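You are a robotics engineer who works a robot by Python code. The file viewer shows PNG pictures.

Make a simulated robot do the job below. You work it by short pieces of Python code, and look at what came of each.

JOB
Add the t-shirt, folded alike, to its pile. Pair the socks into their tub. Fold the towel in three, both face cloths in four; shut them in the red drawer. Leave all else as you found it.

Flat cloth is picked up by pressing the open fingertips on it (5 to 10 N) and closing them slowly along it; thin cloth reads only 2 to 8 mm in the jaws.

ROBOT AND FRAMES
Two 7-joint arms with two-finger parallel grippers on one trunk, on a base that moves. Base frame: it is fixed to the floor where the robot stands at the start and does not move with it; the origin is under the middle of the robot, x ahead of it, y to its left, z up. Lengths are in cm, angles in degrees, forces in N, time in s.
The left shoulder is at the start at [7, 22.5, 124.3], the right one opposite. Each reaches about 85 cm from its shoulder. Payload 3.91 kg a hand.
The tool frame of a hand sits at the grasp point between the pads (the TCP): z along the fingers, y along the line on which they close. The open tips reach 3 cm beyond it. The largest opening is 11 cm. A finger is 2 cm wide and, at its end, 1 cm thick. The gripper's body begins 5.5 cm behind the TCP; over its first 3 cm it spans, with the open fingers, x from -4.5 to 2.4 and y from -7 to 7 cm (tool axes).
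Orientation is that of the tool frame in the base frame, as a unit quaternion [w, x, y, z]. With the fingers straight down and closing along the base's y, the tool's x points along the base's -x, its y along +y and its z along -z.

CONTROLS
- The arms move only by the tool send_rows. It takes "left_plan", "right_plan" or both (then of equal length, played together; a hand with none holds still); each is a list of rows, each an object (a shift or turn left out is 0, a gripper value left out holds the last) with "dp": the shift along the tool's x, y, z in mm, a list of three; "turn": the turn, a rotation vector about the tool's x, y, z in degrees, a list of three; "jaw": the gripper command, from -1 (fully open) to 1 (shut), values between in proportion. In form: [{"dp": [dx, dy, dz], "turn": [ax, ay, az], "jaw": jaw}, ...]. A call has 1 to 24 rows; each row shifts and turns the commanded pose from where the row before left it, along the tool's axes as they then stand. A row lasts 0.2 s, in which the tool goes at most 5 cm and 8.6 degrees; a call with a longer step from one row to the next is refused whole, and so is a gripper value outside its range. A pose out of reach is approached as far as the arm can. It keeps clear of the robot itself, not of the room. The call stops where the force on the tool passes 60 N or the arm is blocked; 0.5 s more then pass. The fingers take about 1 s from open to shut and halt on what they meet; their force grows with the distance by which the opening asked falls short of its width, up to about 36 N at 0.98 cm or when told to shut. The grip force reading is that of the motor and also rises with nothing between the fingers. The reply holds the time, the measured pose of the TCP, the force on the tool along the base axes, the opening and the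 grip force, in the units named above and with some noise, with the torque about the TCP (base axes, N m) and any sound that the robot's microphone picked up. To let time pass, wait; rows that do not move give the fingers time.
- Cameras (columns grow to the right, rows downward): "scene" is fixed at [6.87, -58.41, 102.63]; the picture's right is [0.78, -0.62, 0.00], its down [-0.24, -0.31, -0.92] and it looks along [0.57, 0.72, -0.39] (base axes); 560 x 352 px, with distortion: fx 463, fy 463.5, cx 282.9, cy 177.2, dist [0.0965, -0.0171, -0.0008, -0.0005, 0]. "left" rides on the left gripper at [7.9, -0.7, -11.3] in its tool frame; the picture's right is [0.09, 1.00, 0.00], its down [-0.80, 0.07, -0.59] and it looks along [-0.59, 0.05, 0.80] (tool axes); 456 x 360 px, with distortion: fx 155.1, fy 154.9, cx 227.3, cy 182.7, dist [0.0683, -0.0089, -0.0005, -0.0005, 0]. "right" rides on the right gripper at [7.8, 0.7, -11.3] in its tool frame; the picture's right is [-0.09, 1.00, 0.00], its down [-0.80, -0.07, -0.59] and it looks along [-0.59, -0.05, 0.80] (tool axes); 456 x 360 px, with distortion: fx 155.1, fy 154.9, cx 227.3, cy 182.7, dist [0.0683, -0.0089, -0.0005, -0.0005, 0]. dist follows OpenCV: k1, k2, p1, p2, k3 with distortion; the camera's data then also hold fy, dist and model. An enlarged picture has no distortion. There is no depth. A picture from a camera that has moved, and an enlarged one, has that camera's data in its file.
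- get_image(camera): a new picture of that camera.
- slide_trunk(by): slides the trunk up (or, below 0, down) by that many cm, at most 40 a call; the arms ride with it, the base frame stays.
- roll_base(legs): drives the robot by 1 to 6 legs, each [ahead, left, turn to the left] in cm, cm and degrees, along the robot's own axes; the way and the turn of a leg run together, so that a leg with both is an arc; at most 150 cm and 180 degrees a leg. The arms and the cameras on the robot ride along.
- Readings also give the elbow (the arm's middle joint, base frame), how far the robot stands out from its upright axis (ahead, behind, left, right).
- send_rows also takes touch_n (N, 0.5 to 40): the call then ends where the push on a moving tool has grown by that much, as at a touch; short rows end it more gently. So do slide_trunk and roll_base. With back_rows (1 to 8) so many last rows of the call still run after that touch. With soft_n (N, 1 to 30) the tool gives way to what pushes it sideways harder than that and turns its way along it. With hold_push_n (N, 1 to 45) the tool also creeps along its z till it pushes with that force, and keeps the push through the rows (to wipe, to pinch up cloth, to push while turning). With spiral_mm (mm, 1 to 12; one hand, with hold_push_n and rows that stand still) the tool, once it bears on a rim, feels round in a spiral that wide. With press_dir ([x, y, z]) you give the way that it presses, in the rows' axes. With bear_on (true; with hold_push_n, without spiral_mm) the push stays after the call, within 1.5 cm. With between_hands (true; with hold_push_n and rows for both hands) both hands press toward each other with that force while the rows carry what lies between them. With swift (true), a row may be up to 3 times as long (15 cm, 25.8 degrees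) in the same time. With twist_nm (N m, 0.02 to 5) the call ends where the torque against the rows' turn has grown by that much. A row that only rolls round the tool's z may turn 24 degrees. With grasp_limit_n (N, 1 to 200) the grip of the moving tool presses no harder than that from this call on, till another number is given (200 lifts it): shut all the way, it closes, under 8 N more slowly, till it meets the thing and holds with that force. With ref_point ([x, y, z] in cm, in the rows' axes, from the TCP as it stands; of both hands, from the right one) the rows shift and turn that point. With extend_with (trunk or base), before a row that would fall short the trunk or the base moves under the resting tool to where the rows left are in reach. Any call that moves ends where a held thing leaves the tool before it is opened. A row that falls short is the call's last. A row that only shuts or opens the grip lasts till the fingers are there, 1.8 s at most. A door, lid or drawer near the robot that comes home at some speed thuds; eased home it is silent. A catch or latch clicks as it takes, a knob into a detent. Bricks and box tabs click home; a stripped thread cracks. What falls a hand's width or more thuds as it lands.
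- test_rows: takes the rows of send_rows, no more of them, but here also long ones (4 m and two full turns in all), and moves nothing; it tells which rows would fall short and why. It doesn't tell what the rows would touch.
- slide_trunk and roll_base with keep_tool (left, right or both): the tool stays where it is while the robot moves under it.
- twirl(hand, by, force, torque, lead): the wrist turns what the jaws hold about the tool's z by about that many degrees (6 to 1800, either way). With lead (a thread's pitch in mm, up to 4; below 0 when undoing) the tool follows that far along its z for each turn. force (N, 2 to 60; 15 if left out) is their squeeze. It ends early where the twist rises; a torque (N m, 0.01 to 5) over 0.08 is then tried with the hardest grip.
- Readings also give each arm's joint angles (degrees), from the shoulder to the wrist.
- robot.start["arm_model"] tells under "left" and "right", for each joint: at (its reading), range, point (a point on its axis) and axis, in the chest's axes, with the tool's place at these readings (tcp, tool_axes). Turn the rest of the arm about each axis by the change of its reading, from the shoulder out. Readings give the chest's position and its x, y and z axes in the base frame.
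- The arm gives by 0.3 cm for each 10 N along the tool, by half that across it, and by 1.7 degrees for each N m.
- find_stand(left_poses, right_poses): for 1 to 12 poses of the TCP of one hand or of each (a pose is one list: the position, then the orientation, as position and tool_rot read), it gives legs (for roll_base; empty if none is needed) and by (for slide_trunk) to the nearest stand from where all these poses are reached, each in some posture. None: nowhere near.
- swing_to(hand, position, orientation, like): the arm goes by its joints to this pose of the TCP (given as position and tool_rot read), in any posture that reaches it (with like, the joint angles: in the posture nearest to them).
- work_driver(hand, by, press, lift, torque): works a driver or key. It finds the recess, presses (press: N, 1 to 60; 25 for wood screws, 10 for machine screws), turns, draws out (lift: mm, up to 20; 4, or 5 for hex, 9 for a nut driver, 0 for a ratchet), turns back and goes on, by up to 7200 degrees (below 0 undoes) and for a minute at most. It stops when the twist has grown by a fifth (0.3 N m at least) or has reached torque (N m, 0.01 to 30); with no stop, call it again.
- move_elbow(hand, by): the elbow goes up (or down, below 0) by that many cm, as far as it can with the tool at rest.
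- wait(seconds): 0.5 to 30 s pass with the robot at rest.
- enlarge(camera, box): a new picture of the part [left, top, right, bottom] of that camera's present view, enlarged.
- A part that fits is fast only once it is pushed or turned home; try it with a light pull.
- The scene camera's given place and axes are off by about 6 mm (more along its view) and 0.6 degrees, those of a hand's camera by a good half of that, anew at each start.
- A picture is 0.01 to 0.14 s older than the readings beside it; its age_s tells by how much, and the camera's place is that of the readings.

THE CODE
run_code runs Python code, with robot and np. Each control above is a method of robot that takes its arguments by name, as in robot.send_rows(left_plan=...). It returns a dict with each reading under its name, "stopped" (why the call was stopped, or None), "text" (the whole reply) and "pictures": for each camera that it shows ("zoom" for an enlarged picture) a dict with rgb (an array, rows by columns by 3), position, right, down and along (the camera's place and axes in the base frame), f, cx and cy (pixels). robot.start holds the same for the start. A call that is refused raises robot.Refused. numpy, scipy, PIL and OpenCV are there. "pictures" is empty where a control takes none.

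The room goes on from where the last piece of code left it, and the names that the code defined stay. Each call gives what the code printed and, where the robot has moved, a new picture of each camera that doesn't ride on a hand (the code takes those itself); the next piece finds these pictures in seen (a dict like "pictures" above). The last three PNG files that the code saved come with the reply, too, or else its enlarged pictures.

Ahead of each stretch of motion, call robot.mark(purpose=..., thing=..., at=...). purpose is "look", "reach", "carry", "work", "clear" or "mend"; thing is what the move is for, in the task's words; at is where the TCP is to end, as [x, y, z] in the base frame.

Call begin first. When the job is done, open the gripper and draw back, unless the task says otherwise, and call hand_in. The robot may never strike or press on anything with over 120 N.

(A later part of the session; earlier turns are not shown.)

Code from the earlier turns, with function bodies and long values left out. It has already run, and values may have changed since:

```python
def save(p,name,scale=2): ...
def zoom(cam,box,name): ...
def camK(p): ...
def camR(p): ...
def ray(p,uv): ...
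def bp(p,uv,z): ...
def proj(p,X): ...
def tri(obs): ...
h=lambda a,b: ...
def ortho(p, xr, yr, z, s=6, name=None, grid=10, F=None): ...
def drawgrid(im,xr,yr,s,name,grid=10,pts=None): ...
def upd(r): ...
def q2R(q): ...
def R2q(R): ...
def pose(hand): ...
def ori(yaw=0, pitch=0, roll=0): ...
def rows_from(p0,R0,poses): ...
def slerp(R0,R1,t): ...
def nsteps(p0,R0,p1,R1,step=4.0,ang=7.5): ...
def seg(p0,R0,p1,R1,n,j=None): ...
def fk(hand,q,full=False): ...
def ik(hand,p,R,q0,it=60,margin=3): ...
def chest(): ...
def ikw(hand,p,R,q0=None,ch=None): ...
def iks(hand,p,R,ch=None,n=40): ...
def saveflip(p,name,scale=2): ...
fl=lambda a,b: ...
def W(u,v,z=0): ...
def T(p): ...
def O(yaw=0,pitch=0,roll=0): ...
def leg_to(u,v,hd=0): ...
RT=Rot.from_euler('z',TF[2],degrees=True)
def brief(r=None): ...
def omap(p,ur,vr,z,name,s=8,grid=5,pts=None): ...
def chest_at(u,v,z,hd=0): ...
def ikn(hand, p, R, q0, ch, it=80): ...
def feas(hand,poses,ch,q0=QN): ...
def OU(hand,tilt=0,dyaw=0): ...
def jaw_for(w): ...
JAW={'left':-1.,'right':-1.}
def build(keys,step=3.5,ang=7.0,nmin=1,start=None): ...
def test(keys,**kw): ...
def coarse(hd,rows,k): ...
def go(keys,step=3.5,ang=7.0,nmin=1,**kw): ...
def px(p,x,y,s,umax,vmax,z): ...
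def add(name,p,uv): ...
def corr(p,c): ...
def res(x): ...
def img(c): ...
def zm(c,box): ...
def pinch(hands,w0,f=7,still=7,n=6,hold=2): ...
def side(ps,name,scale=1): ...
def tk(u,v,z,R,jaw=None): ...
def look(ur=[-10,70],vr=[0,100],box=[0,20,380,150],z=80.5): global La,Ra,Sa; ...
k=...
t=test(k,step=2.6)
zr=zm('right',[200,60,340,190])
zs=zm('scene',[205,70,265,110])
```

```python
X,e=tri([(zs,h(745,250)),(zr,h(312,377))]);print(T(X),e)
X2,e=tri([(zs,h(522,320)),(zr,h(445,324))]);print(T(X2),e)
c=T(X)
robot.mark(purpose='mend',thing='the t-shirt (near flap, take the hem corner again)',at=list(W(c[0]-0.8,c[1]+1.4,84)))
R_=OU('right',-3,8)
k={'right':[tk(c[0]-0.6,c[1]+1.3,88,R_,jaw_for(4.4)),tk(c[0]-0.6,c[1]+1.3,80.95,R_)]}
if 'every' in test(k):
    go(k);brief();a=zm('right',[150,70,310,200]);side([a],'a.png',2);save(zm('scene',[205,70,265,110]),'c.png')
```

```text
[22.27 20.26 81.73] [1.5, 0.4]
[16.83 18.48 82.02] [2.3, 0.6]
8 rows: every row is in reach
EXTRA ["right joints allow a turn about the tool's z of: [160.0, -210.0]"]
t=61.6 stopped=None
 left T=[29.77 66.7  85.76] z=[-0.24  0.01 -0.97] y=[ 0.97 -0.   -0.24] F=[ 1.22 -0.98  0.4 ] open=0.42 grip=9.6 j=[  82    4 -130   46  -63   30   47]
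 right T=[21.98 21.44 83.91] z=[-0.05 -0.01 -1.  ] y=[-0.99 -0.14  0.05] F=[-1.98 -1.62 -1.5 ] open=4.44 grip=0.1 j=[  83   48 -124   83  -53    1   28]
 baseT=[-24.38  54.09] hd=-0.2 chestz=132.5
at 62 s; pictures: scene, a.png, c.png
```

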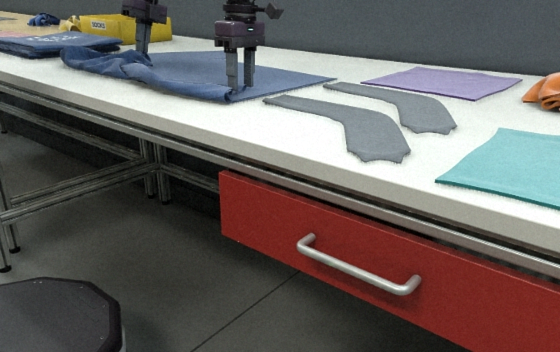

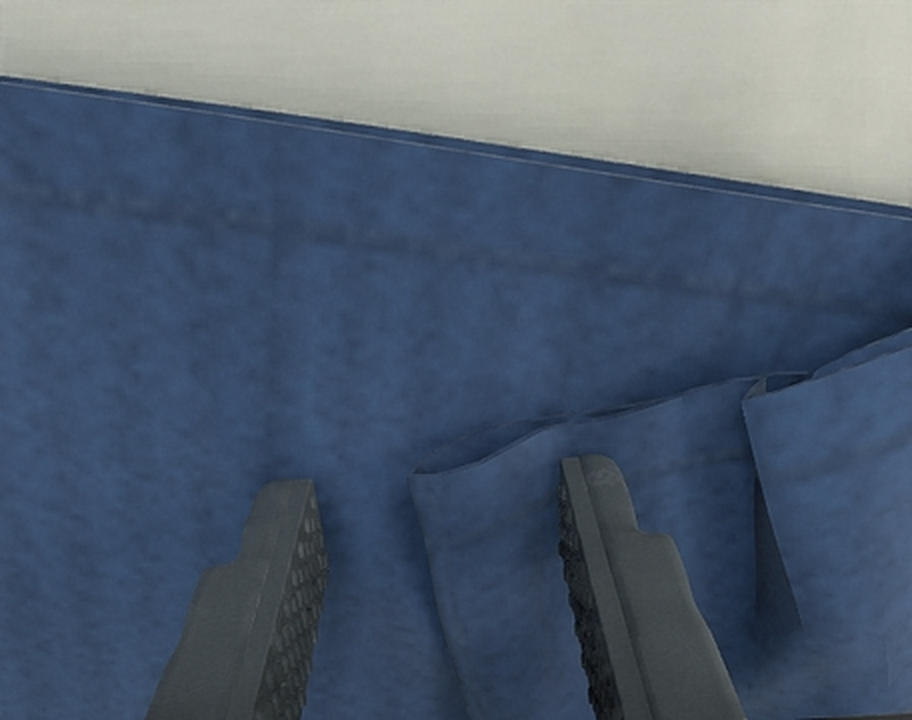

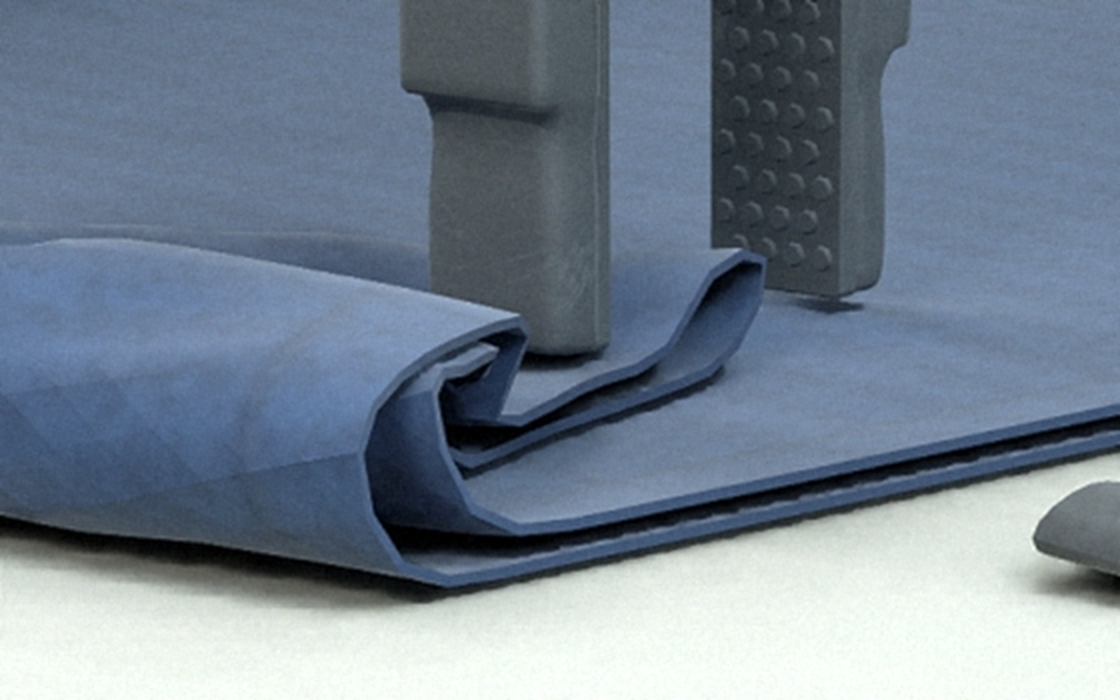

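```python
p,R=pose('right');t=T(p)
go({'right':[(t[0]-1.8,t[1]-0.25,t[2],None,1.0)]},nmin=6)
upd(robot.send_rows(right_plan=[{'jaw':1.0}]));brief()
a=zm('right',[150,70,310,200]);side([a],'a.png',2);save(zm('scene',[205,70,265,110]),'c.png')
```

```text
EXTRA ["right joints allow a turn about the tool's z of: [150.0, -210.0]"]
t=63.8 stopped=None
 left T=[29.74 66.69 85.77] z=[-0.24  0.01 -0.97] y=[ 0.97 -0.   -0.24] F=[ 1.32 -1.    0.5 ] open=0.42 grip=9.9 j=[  82    4 -130   46  -63   30   47]
 right T=[20.19 21.23 83.88] z=[-0.05 -0.01 -1.  ] y=[-0.99 -0.14  0.05] F=[-1.7  -0.76  1.3 ] open=0.24 grip=35.8 j=[  83   51 -124   87  -53   -1   28]
 baseT=[-24.38  54.09] hd=-0.2 chestz=132.5
at 64 s; pictures: scene, a.png, c.png
```

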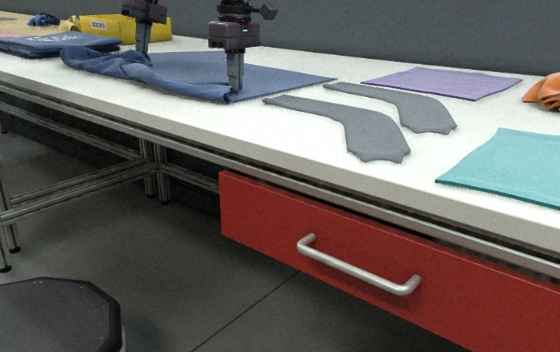

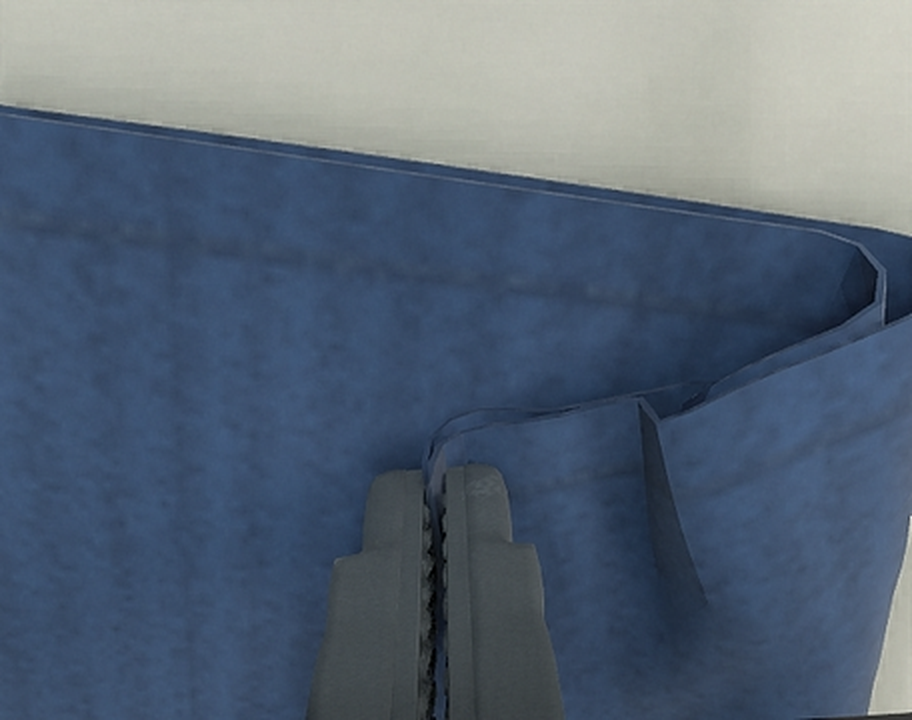

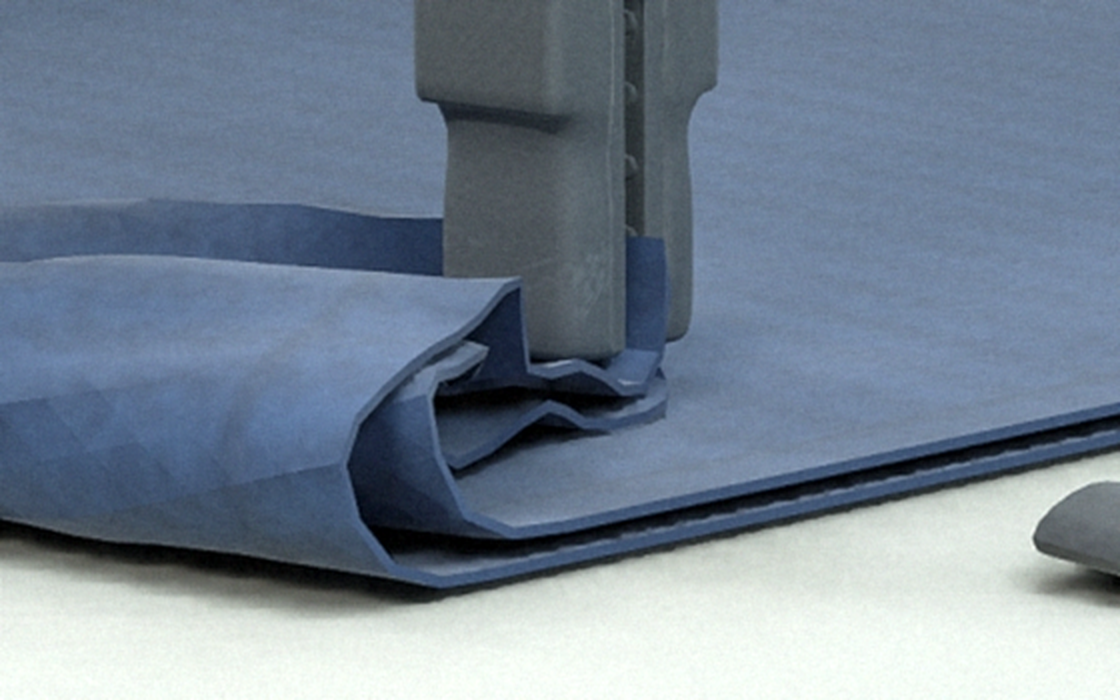

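```python
robot.mark(purpose='mend',thing='the t-shirt (open the wrinkled flap and fold it anew)',at=list(W(-12.8,66.5,86)))
k={'left':[tk(21,66.8,93,OU('left',-8)),tk(9,66.8,99,OU('left',0)),tk(-5,66.8,92,OU('left',6)),tk(-13,66.8,83,OU('left',10))],
   'right':[tk(15,17.3,87.5,OU('right',-2,3)),tk(9,15.5,89.3,OU('right',0)),tk(2.3,15.2,86,OU('right',8)),tk(-1.8,15.2,82,OU('right',15))]}
if 'every' in test(k,step=2.8):
    go(k,step=2.8);brief();look();omap(Sa,[-15,70],[0,100],80.45,'b.png',9)
```

```text
20 rows: left hand would fall short: row 14, 15, 17, 18, 19, 20 (row 14: joint 4, 5 at its end (1 is at the shoulder); short by 1.0 cm and 0.0 degrees; another posture of the arm reaches the last pose; with extend_with the robot looks for a place from which the rows are in reach)
at 64 s; pictures: scene
```

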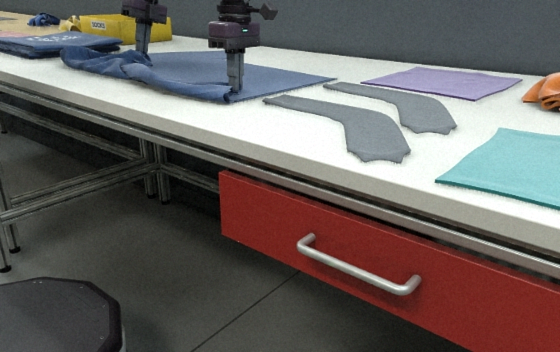

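```python
k={'left':[tk(21,66.8,93,OU('left',-8)),tk(9,66.8,97.5,OU('left',-3)),tk(-4.5,66.8,89.5,OU('left',-3)),tk(-13,66.8,82,OU('left',-3))],
   'right':[tk(15,17.3,87.5,OU('right',-2,3)),tk(9,15.5,89.3,OU('right',0)),tk(2.3,15.2,86,OU('right',8)),tk(-1.8,15.2,82,OU('right',15))]}
if 'every' in test(k,step=2.8):
    go(k,step=2.8);brief();look();omap(Sa,[-15,70],[0,100],80.45,'b.png',9)
```

```text
20 rows: every row is in reach
EXTRA ["left joints allow a turn about the tool's z of: [280.0, -90.0]", "right joints allow a turn about the tool's z of: [180.0, -170.0]"]
t=68.8 stopped=None
 left T=[-12.95  66.84  85.09] z=[-0.06 -0.   -1.  ] y=[ 1.    0.   -0.06] F=[ 1.57 -1.25  4.  ] open=0.42 grip=10.1 j=[  61   32 -128  131  -61  -50   94]
 right T=[-2.6  15.08 84.97] z=[ 0.25  0.01 -0.97] y=[-0.97 -0.   -0.25] F=[-0.42 -0.52 -0.4 ] open=0.24 grip=36.1 j=[  58  102 -124  124  -11  -25   -2]
 baseT=[-24.38  54.09] hd=-0.2 chestz=132.2
at 69 s; pictures: scene, a.png, c.png, b.png
```

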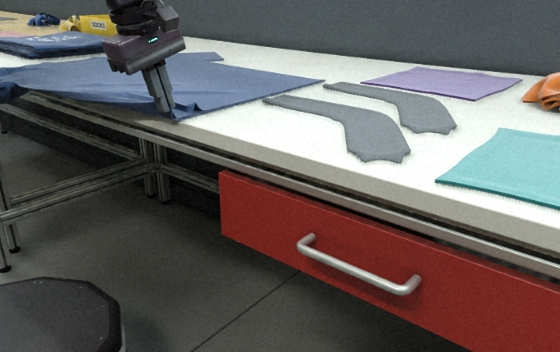

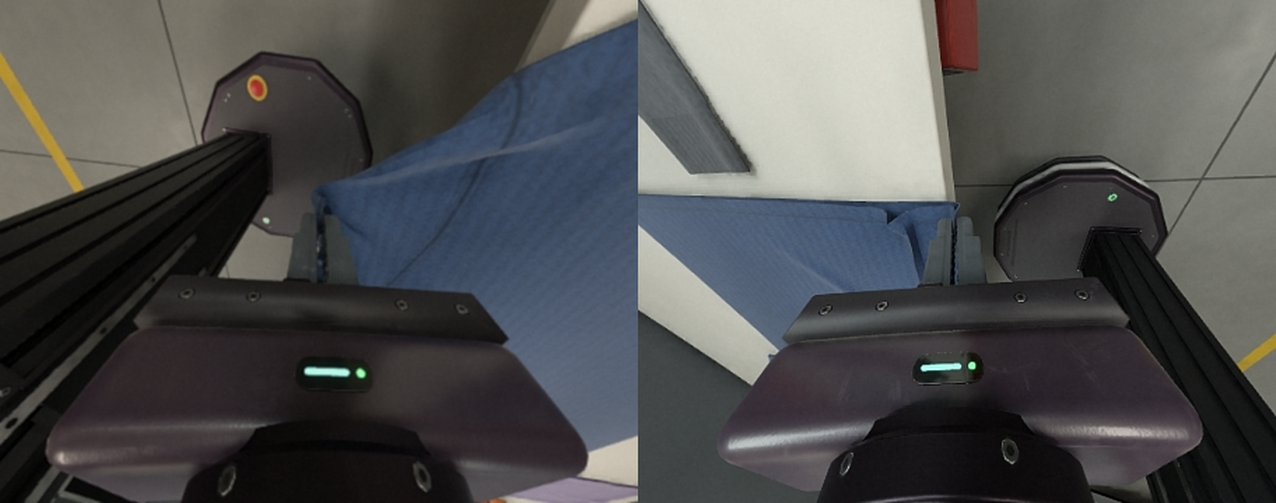

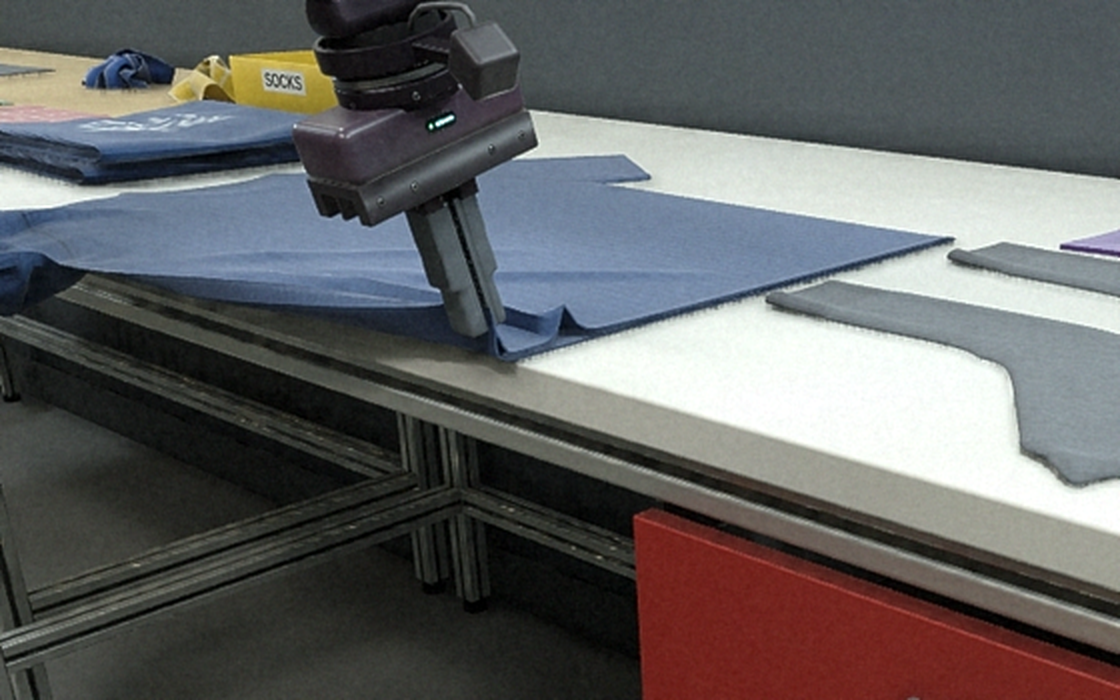

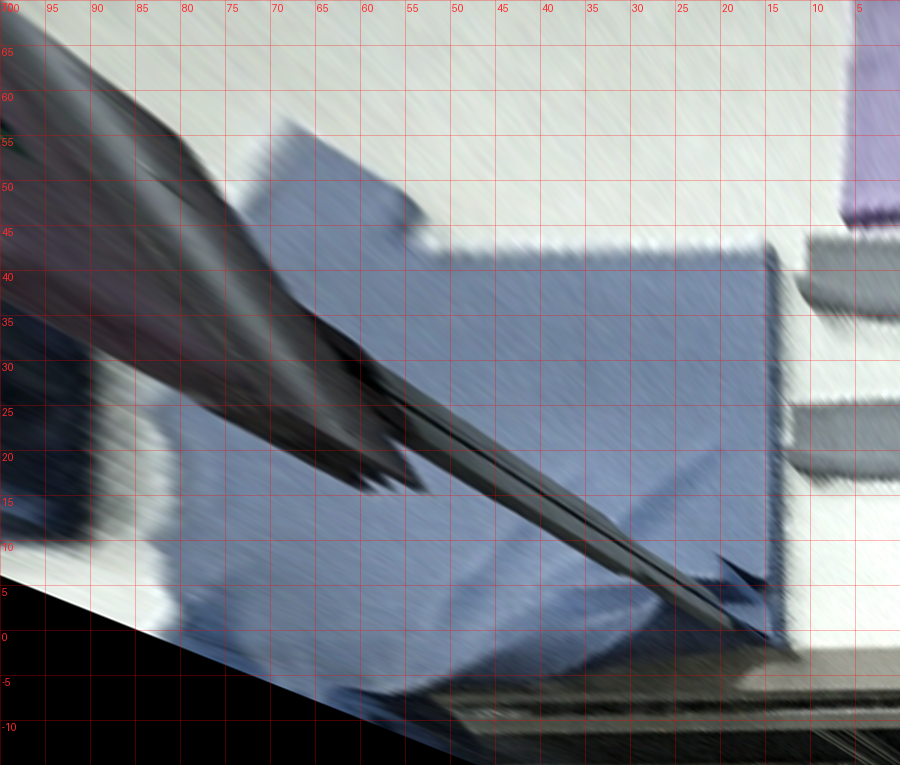

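```python
save(zm('scene',[150,85,215,125]),'a.png');save(zm('right',[140,110,260,200]),'b.png')
zs=zm('scene',[30,35,250,85]);save(zs,'c.png')
```

```text
at 69 s; pictures: a.png, b.png, c.png
```

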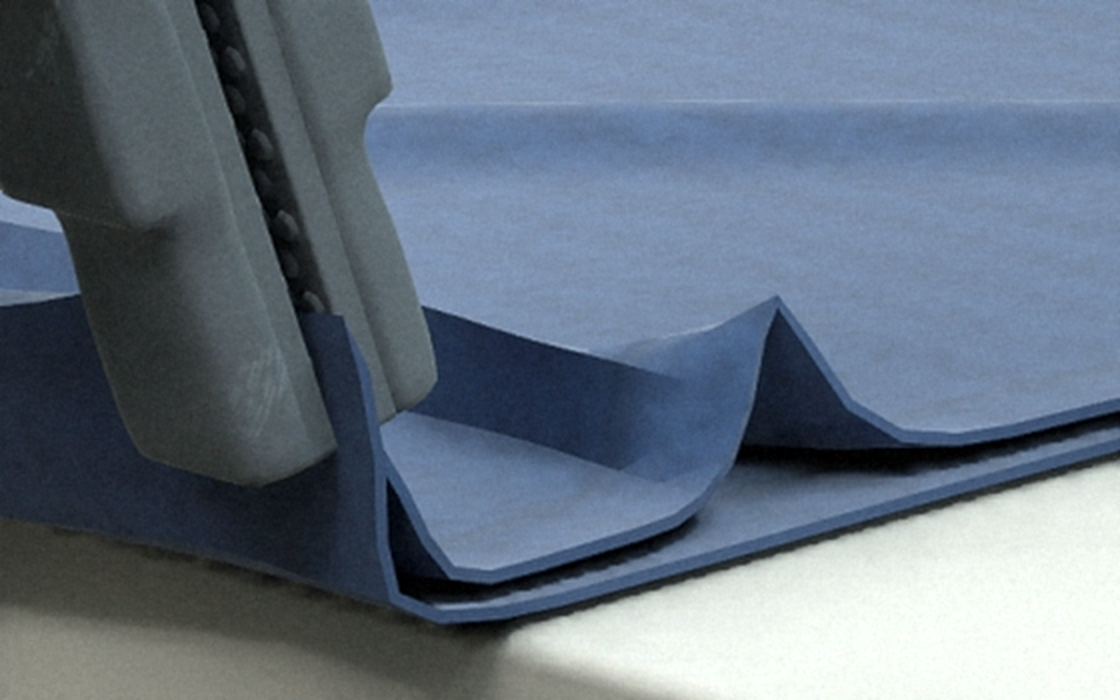

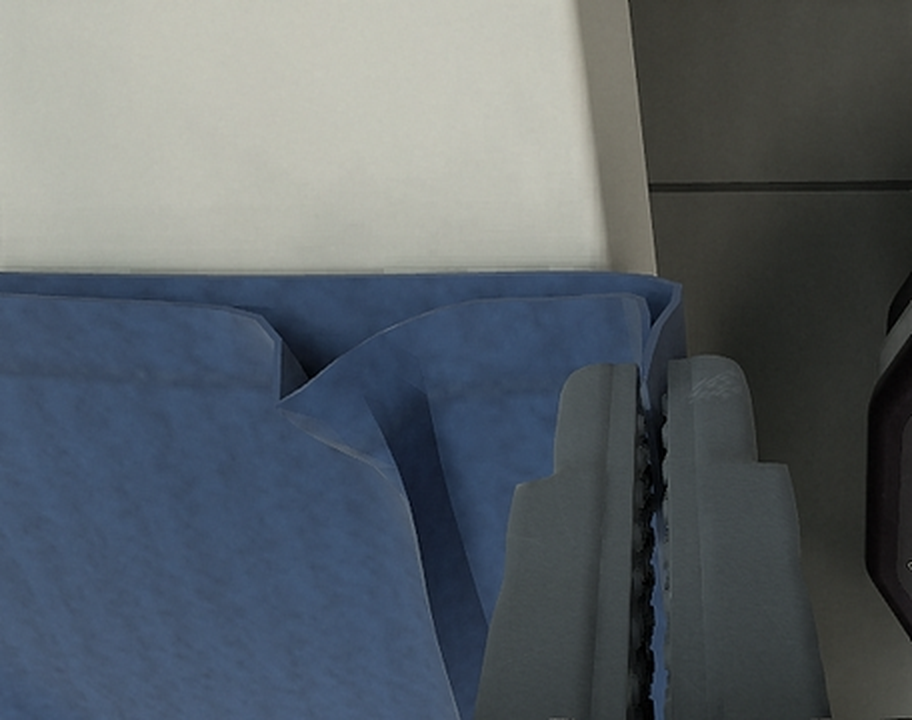

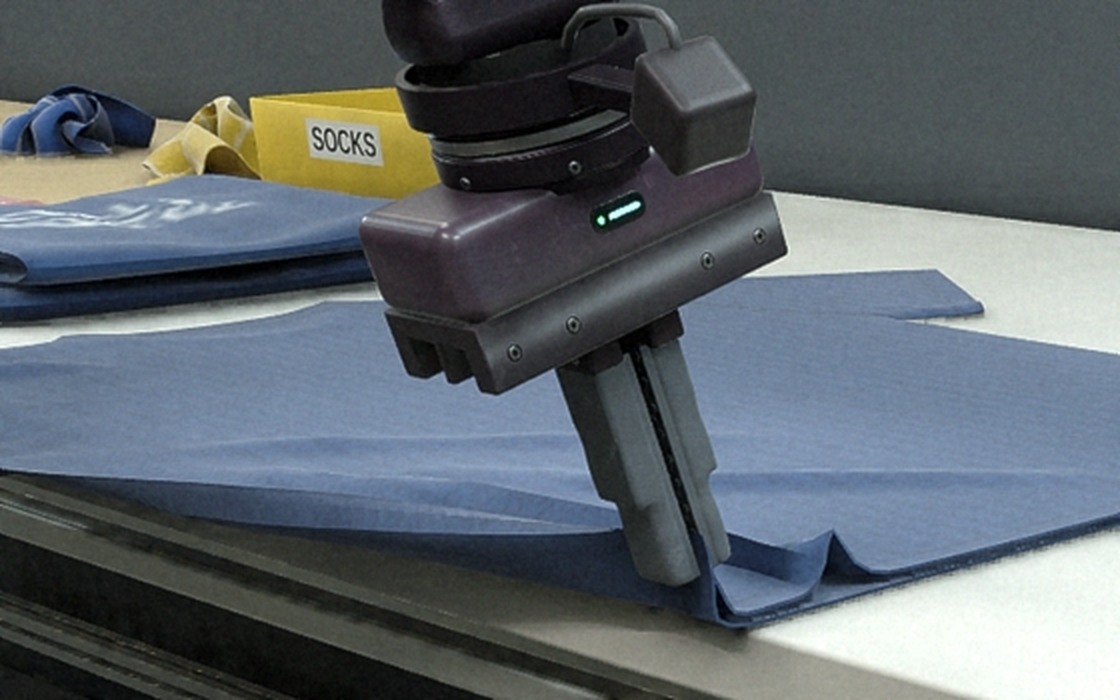

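```python
print(T(bp(zs,[h(57,338),h(322,302),h(937,270),h(985,312)],80.45)))
robot.mark(purpose='work',thing='the t-shirt (fold the near side in)',at=list(W(19.5,66.3,85.5)))
k={'left':[tk(-5.5,66.6,89,OU('left',-3)),tk(2.5,66.4,94,OU('left',-6)),tk(9.5,66.3,92.5,OU('left',-12)),tk(15.5,66.3,87.3,OU('left',-18)),tk(18.8,66.3,82.8,OU('left',-22))],
   'right':[tk(0.8,15.2,85,OU('right',8)),tk(4.2,15.2,87.8,OU('right',-4)),tk(7.3,15.2,87,OU('right',-16)),tk(9.2,15.2,84.6,OU('right',-25)),tk(10,15.2,82.4,OU('right',-30))]}
if 'every' in test(k,step=2.6):
    go(k,step=2.6);brief();look(ur=[-5,50])
```

```text
[[ 9.14 82.67 80.45]
 [24.44 83.37 80.45]
 [55.87 66.69 80.45]
 [46.66 52.67 80.45]]
16 rows: every row is in reach
EXTRA ["left joints allow a turn about the tool's z of: [240.0, -120.0]", "right joints allow a turn about the tool's z of: [150.0, -200.0]"]
t=72.8 stopped=None
 left T=[19.94 66.21 85.62] z=[-0.37  0.   -0.93] y=[ 0.93 -0.   -0.37] F=[0.22 0.06 1.4 ] open=0.42 grip=9.7 j=[  81   15 -121   68  -68   21   54]
 right T=[11.52 15.18 85.03] z=[-0.49  0.   -0.87] y=[-0.87  0.01  0.49] F=[-0.74  0.36  1.1 ] open=0.24 grip=35.9 j=[  76   50 -117   73  -78   14   22]
 baseT=[-24.38  54.09] hd=-0.2 chestz=132.3
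at 73 s; pictures: scene, a.png, c.png, b.png
```

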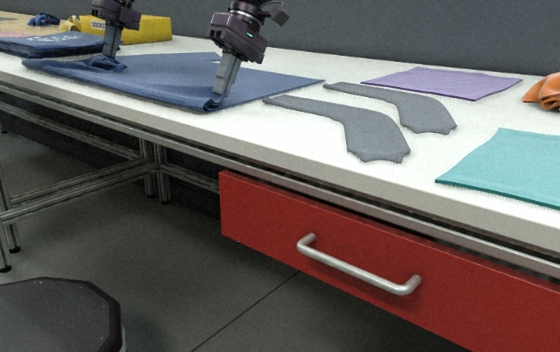

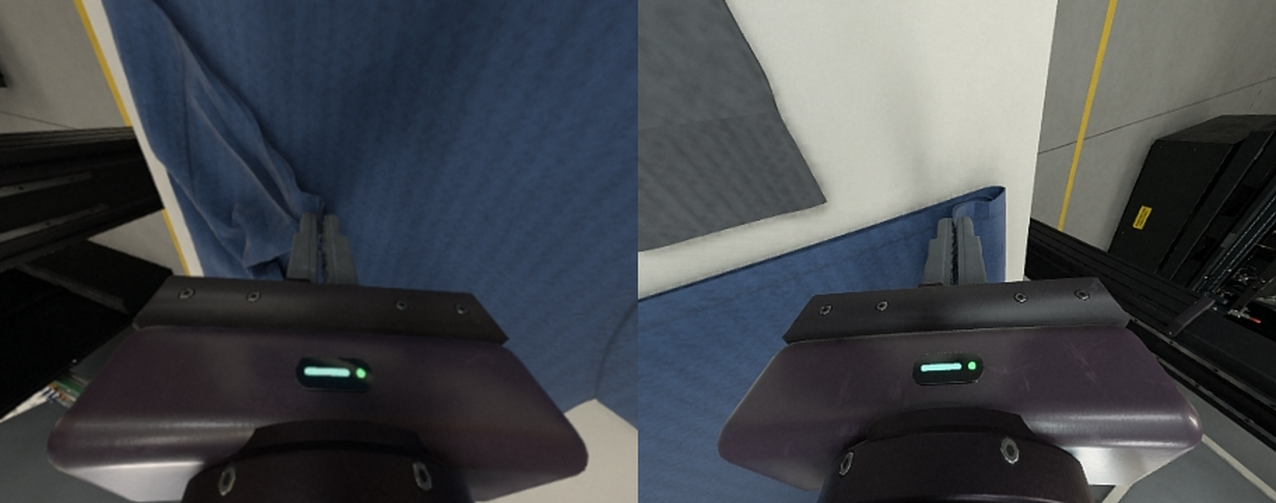

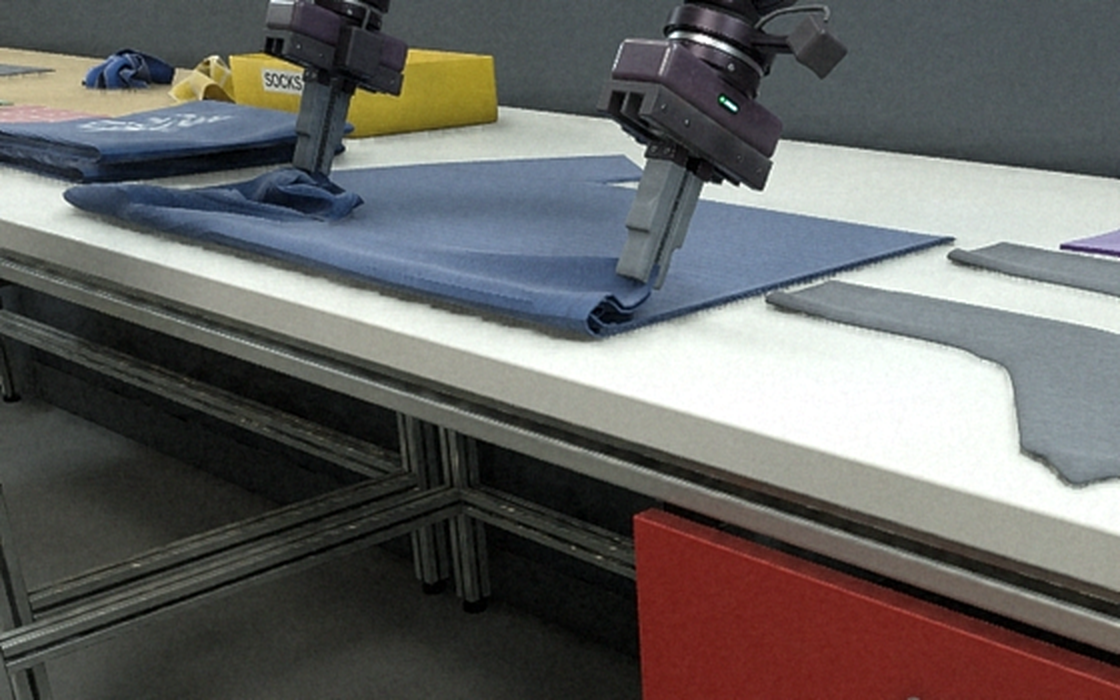

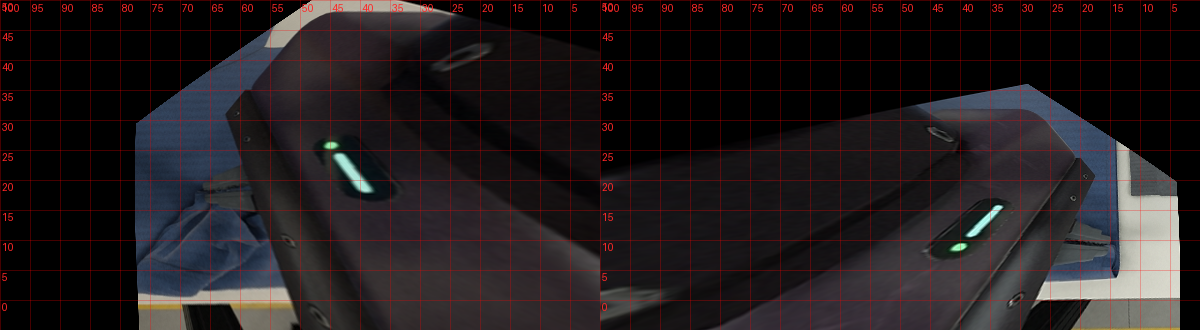

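```python
go({'left':[tk(20.8,66.3,82.6,OU('left',-22))],'right':[tk(10.7,15.2,82.3,OU('right',-30))]},step=1.0)
robot.mark(purpose='clear',thing='the t-shirt (near flap)',at=list(W(27,68,106)))
k={'left':[tk(21.1,66.3,83.0,OU('left',-22),jaw_for(2.5)),tk(22,66.3,84,OU('left',-20),jaw_for(4)),tk(24,66.5,88,OU('left',-12),jaw_for(5))],
   'right':[tk(11,15.2,82.7,OU('right',-30),jaw_for(2.5)),tk(12,15.2,83.5,OU('right',-28),jaw_for(4)),tk(14.5,15.2,87,OU('right',-18),jaw_for(4.6))]}
go(k,step=1.3)
go({'left':[(26,70,107,OU('left',0))],'right':[(24,17,107,OU('right',0))]});brief()
zl=zm('left',[90,0,370,200]);zr=zm('right',[110,60,330,220])
omap(zl,[-4,62],[38,88],80.45,'a.png',13);omap(zr,[-4,52],[5,48],80.45,'b.png',13);save(zm('scene',[0,20,380,150]),'c.png')
```

```text
EXTRA ["left joints allow a turn about the tool's z of: [240.0, -130.0]", "right joints allow a turn about the tool's z of: [150.0, -200.0]"]
EXTRA ["left joints allow a turn about the tool's z of: [240.0, -120.0]", "right joints allow a turn about the tool's z of: [150.0, -200.0]"]
EXTRA ["left joints allow a turn about the tool's z of: [240.0, -110.0]", "right joints allow a turn about the tool's z of: [140.0, -210.0]"]
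t=78.4 stopped=None
 left T=[ 26.15  69.94 106.93] z=[-0.   -0.01 -1.  ] y=[ 1.  0. -0.] F=[-1.    0.11 -0.2 ] open=4.99 grip=0.0 j=[ 112   33 -119   98  -71   16   64]
 right T=[ 24.06  16.96 106.94] z=[-0.  0. -1.] y=[-1. -0.  0.] F=[0.03 0.61 0.3 ] open=4.44 grip=0.2 j=[ 115   62 -121   95  -80   11   31]
 baseT=[-24.38  54.09] hd=-0.2 chestz=132.3
at 78 s; pictures: scene, a.png, b.png, c.png
```

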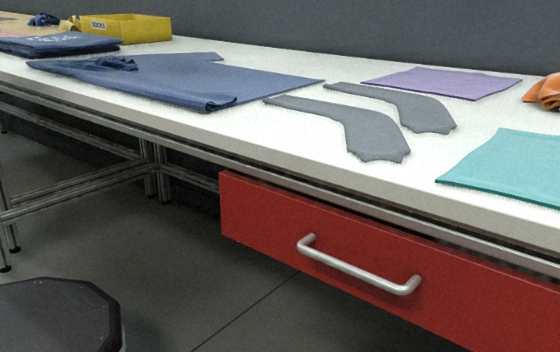

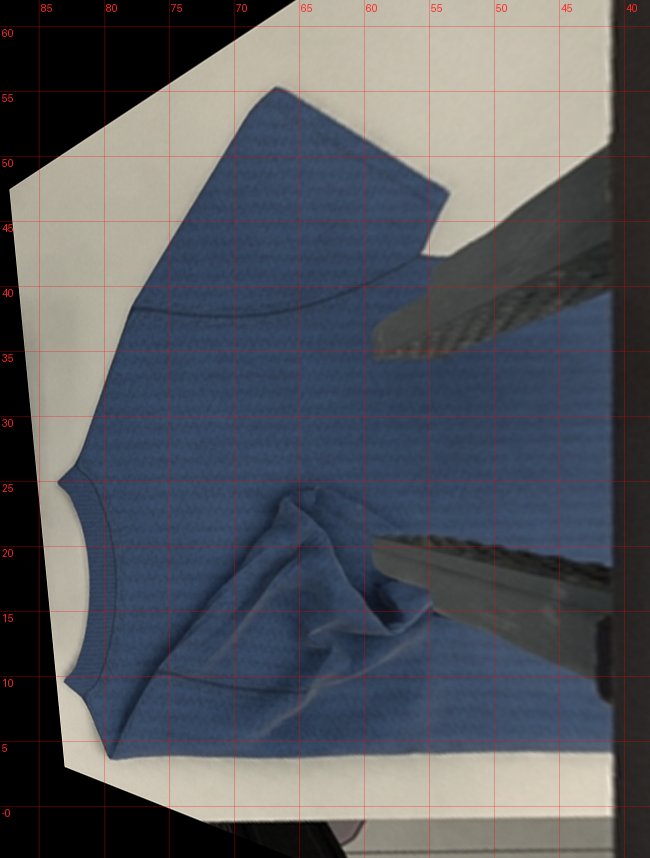

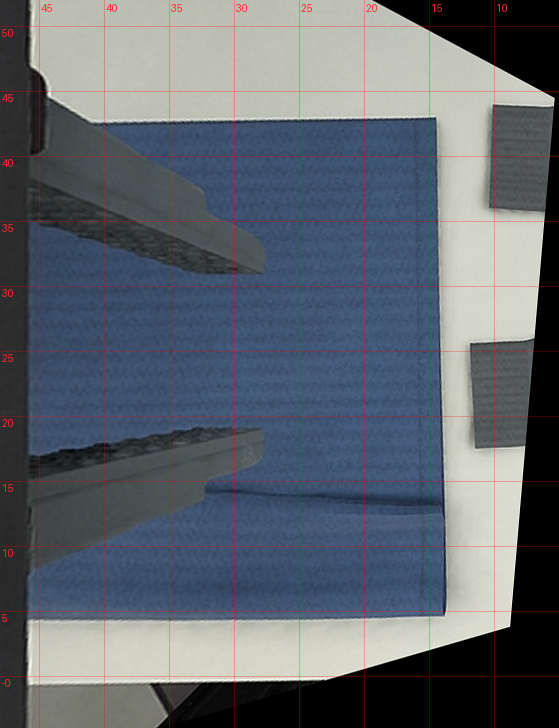

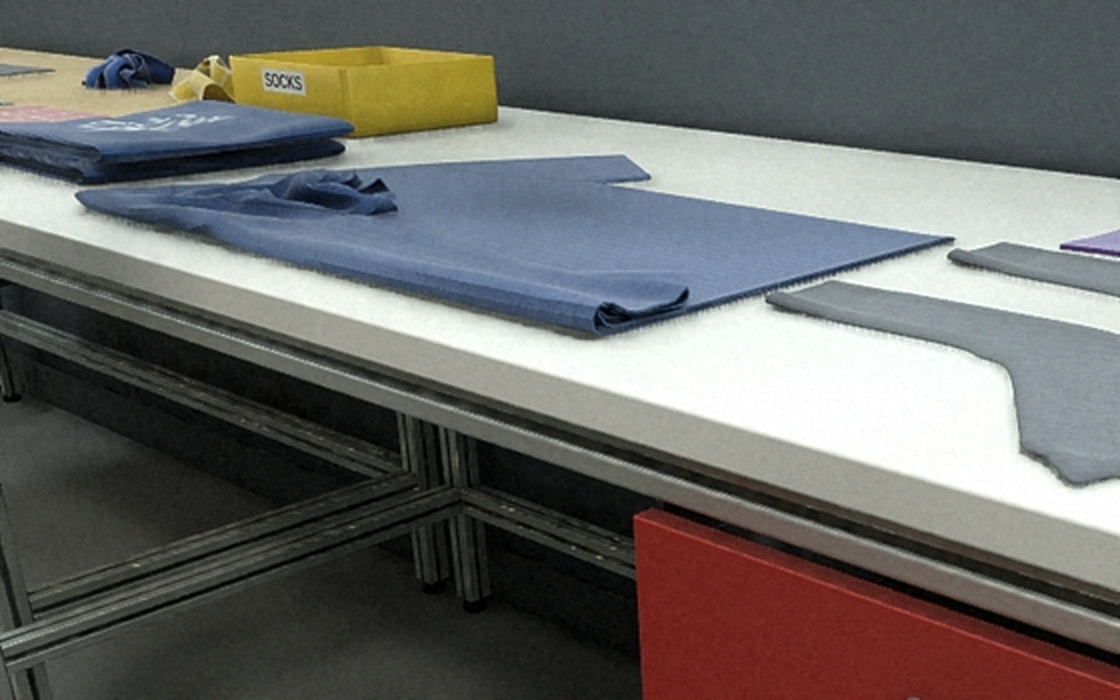

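```python
robot.mark(purpose='reach',thing='the t-shirt (far sleeve and hem corner)',at=list(W(49.1,62.4,83.2)))
r=upd(robot.roll_base(legs=[leg_to(-9,44)]));brief();print(r['text'].split('\n')[0])
k={'left':[(48,62.4,90,OU('left'),jaw_for(4.6)),(49.1,62.4,84.2,OU('left'))],'right':[(39.9,16,90,OU('right'),jaw_for(4.6)),(39.9,16.5,84.2,OU('right'))]}
if 'every' in test(k):
    go(k);brief()
    a=zm('left',[130,60,330,220]);b=zm('right',[130,60,330,220]);side([a,b],'a.png',1.4)
```

```text
t=80.7 stopped=None
 left T=[ 41.03  59.75 106.94] z=[-0.   -0.01 -1.  ] y=[ 1.  0. -0.] F=[ 1.47 -0.31  2.8 ] open=4.99 grip=0.0 j=[ 112   33 -119   98  -71   16   64]
 right T=[ 39.     6.77 106.9 ] z=[-0.01  0.   -1.  ] y=[-1.   -0.    0.01] F=[-0.95 -0.62  0.6 ] open=4.44 grip=0.1 j=[ 115   62 -121   96  -80   11   31]
 baseT=[-9.17 43.47] hd=0.0 chestz=132.3
time_s: 80.7
8 rows: every row is in reach
EXTRA ["left joints allow a turn about the tool's z of: [230.0, -320.0]", "right joints allow a turn about the tool's z of: [140.0, -220.0]"]
t=83.4 stopped=None
 left T=[49.09 62.45 84.22] z=[ 0. -0. -1.] y=[1. 0. 0.] F=[1.32 0.44 0.7 ] open=4.71 grip=0.0 j=[  81   16 -126   53  -53   15   46]
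 right T=[39.91 16.57 84.28] z=[ 0. -0. -1.] y=[-1. -0. -0.] F=[-1.34 -1.96 -0.2 ] open=4.44 grip=0.0 j=[  84   40 -124   81  -51    0   42]
 baseT=[-9.17 43.48] hd=0.0 chestz=132.4
at 83 s; pictures: scene, a.png
```

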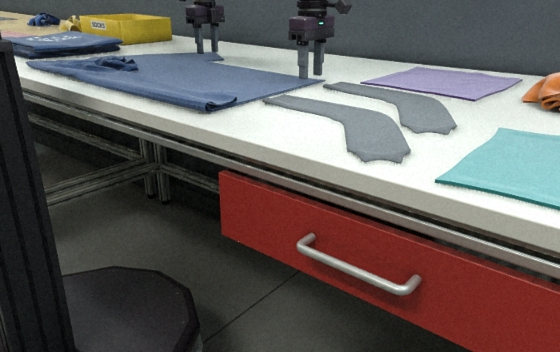

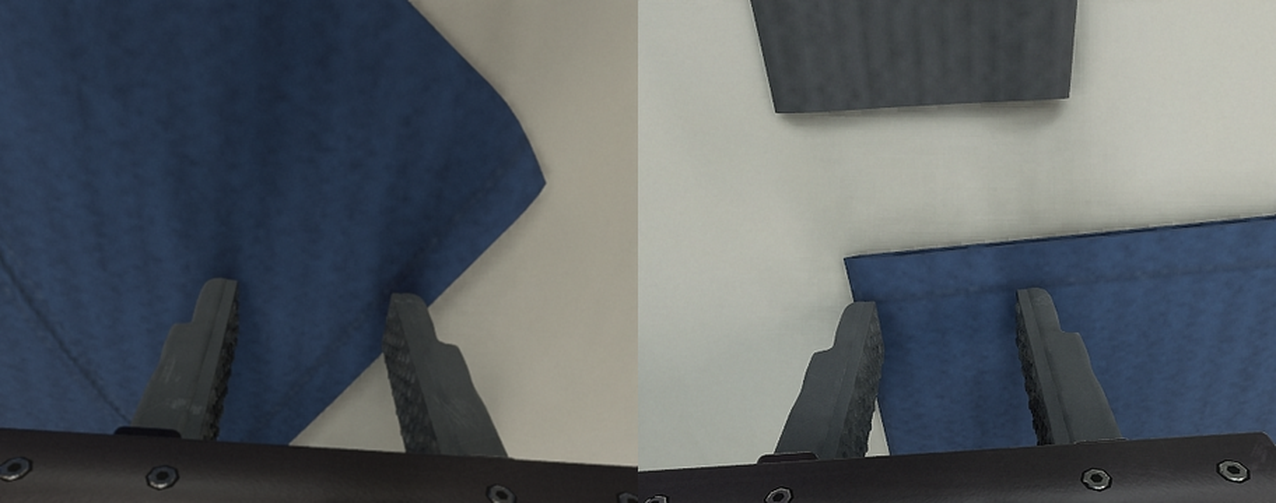

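```python
def pinch(hands,w0,f=7,still=8,n=6,hold=2,shift=None):
    ws=list(np.linspace(w0,0,n+1)[1:]);pl={}
    for hd in hands:
        d=np.zeros(3)
        if shift is not None and hd in shift: d=pose(hd)[1].inv().apply(RT.apply(np.r_[shift[hd],0.]))*10/n
        z=[0.,0.,0.];d=[float(x) for x in d]
        pl[hd+'_plan']=[{'dp':z} for _ in range(still)]+[{'dp':(z if i==0 else d),'jaw':jaw_for(w)} for i,w in enumerate(ws)]+[{'dp':(d if i==0 else z),'jaw':1.0} for i in range(hold)]
    r=upd(robot.send_rows(**pl,hold_push_n=f))
    for hd in hands: JAW[hd]=1.
    ex=[l for l in r['text'].split('\n') if not l.split(':')[0] in robot.start and 'joints allow' not in l]
    print(ex);brief();return r
pinch(['left','right'],4.6,f=8,shift={'left':(-1.8,0),'right':(-1.8,0)})
a=zm('left',[130,60,330,220]);b=zm('right',[130,60,330,220]);side([a,b],'a.png',1.4);save(zm('scene',[160,25,340,100]),'c.png')
```

```text
[]
t=91.8 stopped=None
 left T=[47.39 62.41 83.23] z=[ 0.01 -0.   -1.  ] y=[ 1.   -0.    0.01] F=[ 2.24 -0.07  7.  ] open=0.31 grip=35.8 j=[  80   18 -126   57  -52   12   46]
 right T=[38.32 16.67 83.23] z=[ 0. -0. -1.] y=[-1. -0. -0.] F=[1.79 0.74 8.9 ] open=0.42 grip=36.0 j=[  82   42 -124   83  -50   -2   42]
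 baseT=[-9.17 43.48] hd=0.0 chestz=132.4
at 92 s; pictures: scene, a.png, c.png
```

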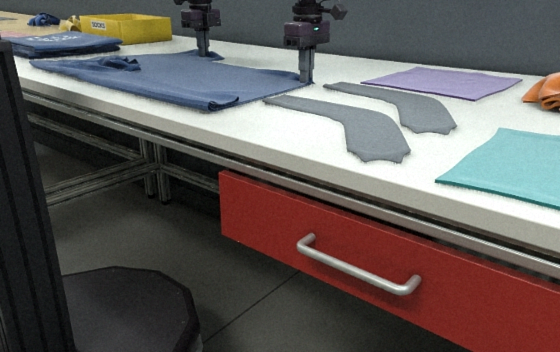

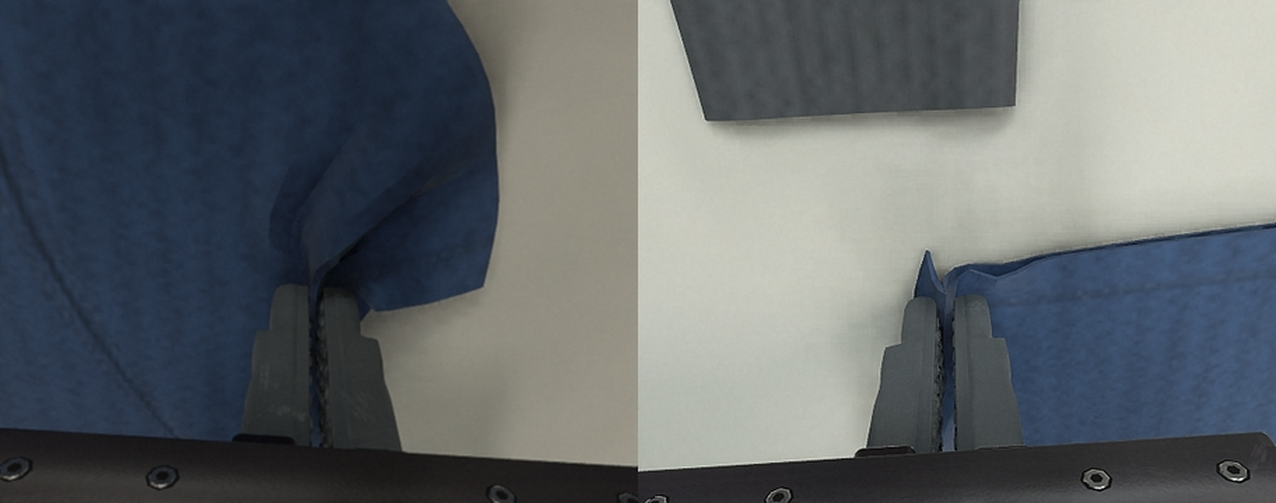

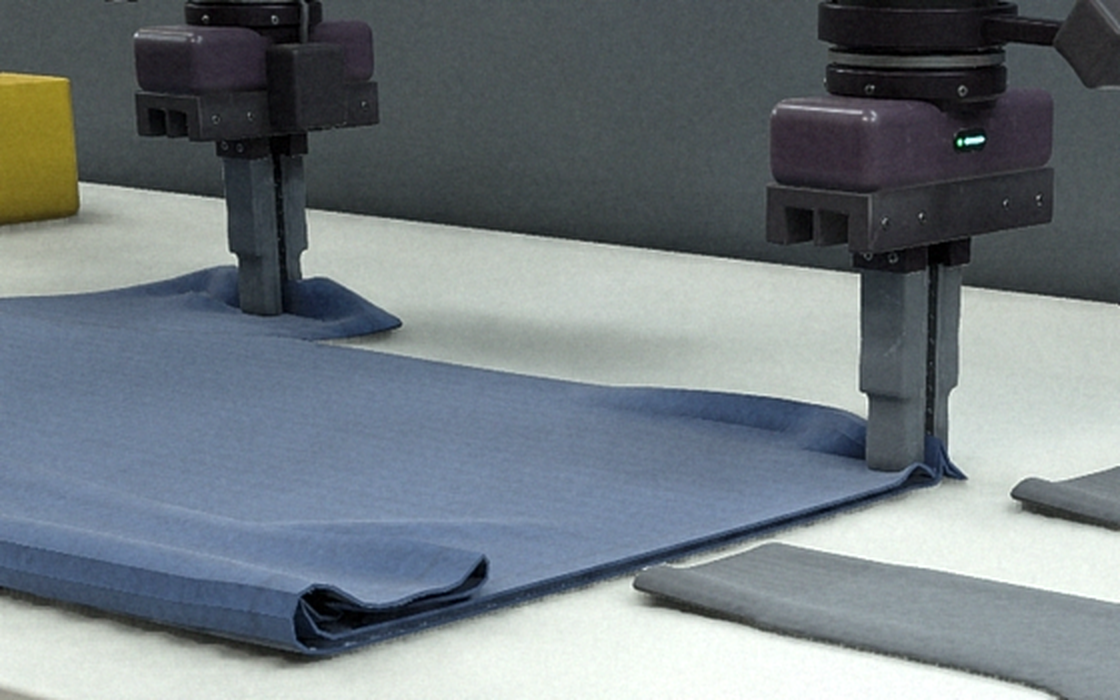

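```python
robot.mark(purpose='work',thing='the t-shirt (fold the far side in)',at=list(W(17,62.6,87)))
k={'left':[tk(42,62.5,87,OU('left',0)),tk(33.5,62.7,94,OU('left',4)),tk(26.5,62.8,92.8,OU('left',10)),tk(21,62.8,88.3,OU('left',16)),tk(17.8,62.8,84.2,OU('left',20))],
   'right':[tk(36,16.5,83.5,OU('right',0)),tk(32.7,16.3,86.8,OU('right',6)),tk(30.5,16.2,86.8,OU('right',14)),tk(29.2,16.2,84.8,OU('right',21)),tk(28.8,16.3,82.5,OU('right',25))]}
if 'every' in test(k,step=2.4):
    go(k,step=2.4);brief();look(ur=[-5,50])
```

```text
17 rows: every row is in reach
EXTRA ["left joints allow a turn about the tool's z of: [230.0, -290.0]", "right joints allow a turn about the tool's z of: [160.0, -200.0]"]
t=96.1 stopped=None
 left T=[16.66 62.79 86.87] z=[ 0.33  0.   -0.94] y=[0.94 0.01 0.33] F=[0.59 0.39 3.6 ] open=0.31 grip=35.8 j=[  70   59 -131  133  -26  -60   43]
 right T=[27.35 16.28 84.81] z=[ 0.42  0.   -0.91] y=[-0.91  0.   -0.42] F=[-0.18 -1.8   0.5 ] open=0.40 grip=36.0 j=[  70   72 -124  119  -15  -41   21]
 baseT=[-9.17 43.47] hd=0.0 chestz=132.3
at 97 s; pictures: scene, a.png, c.png, b.png
```

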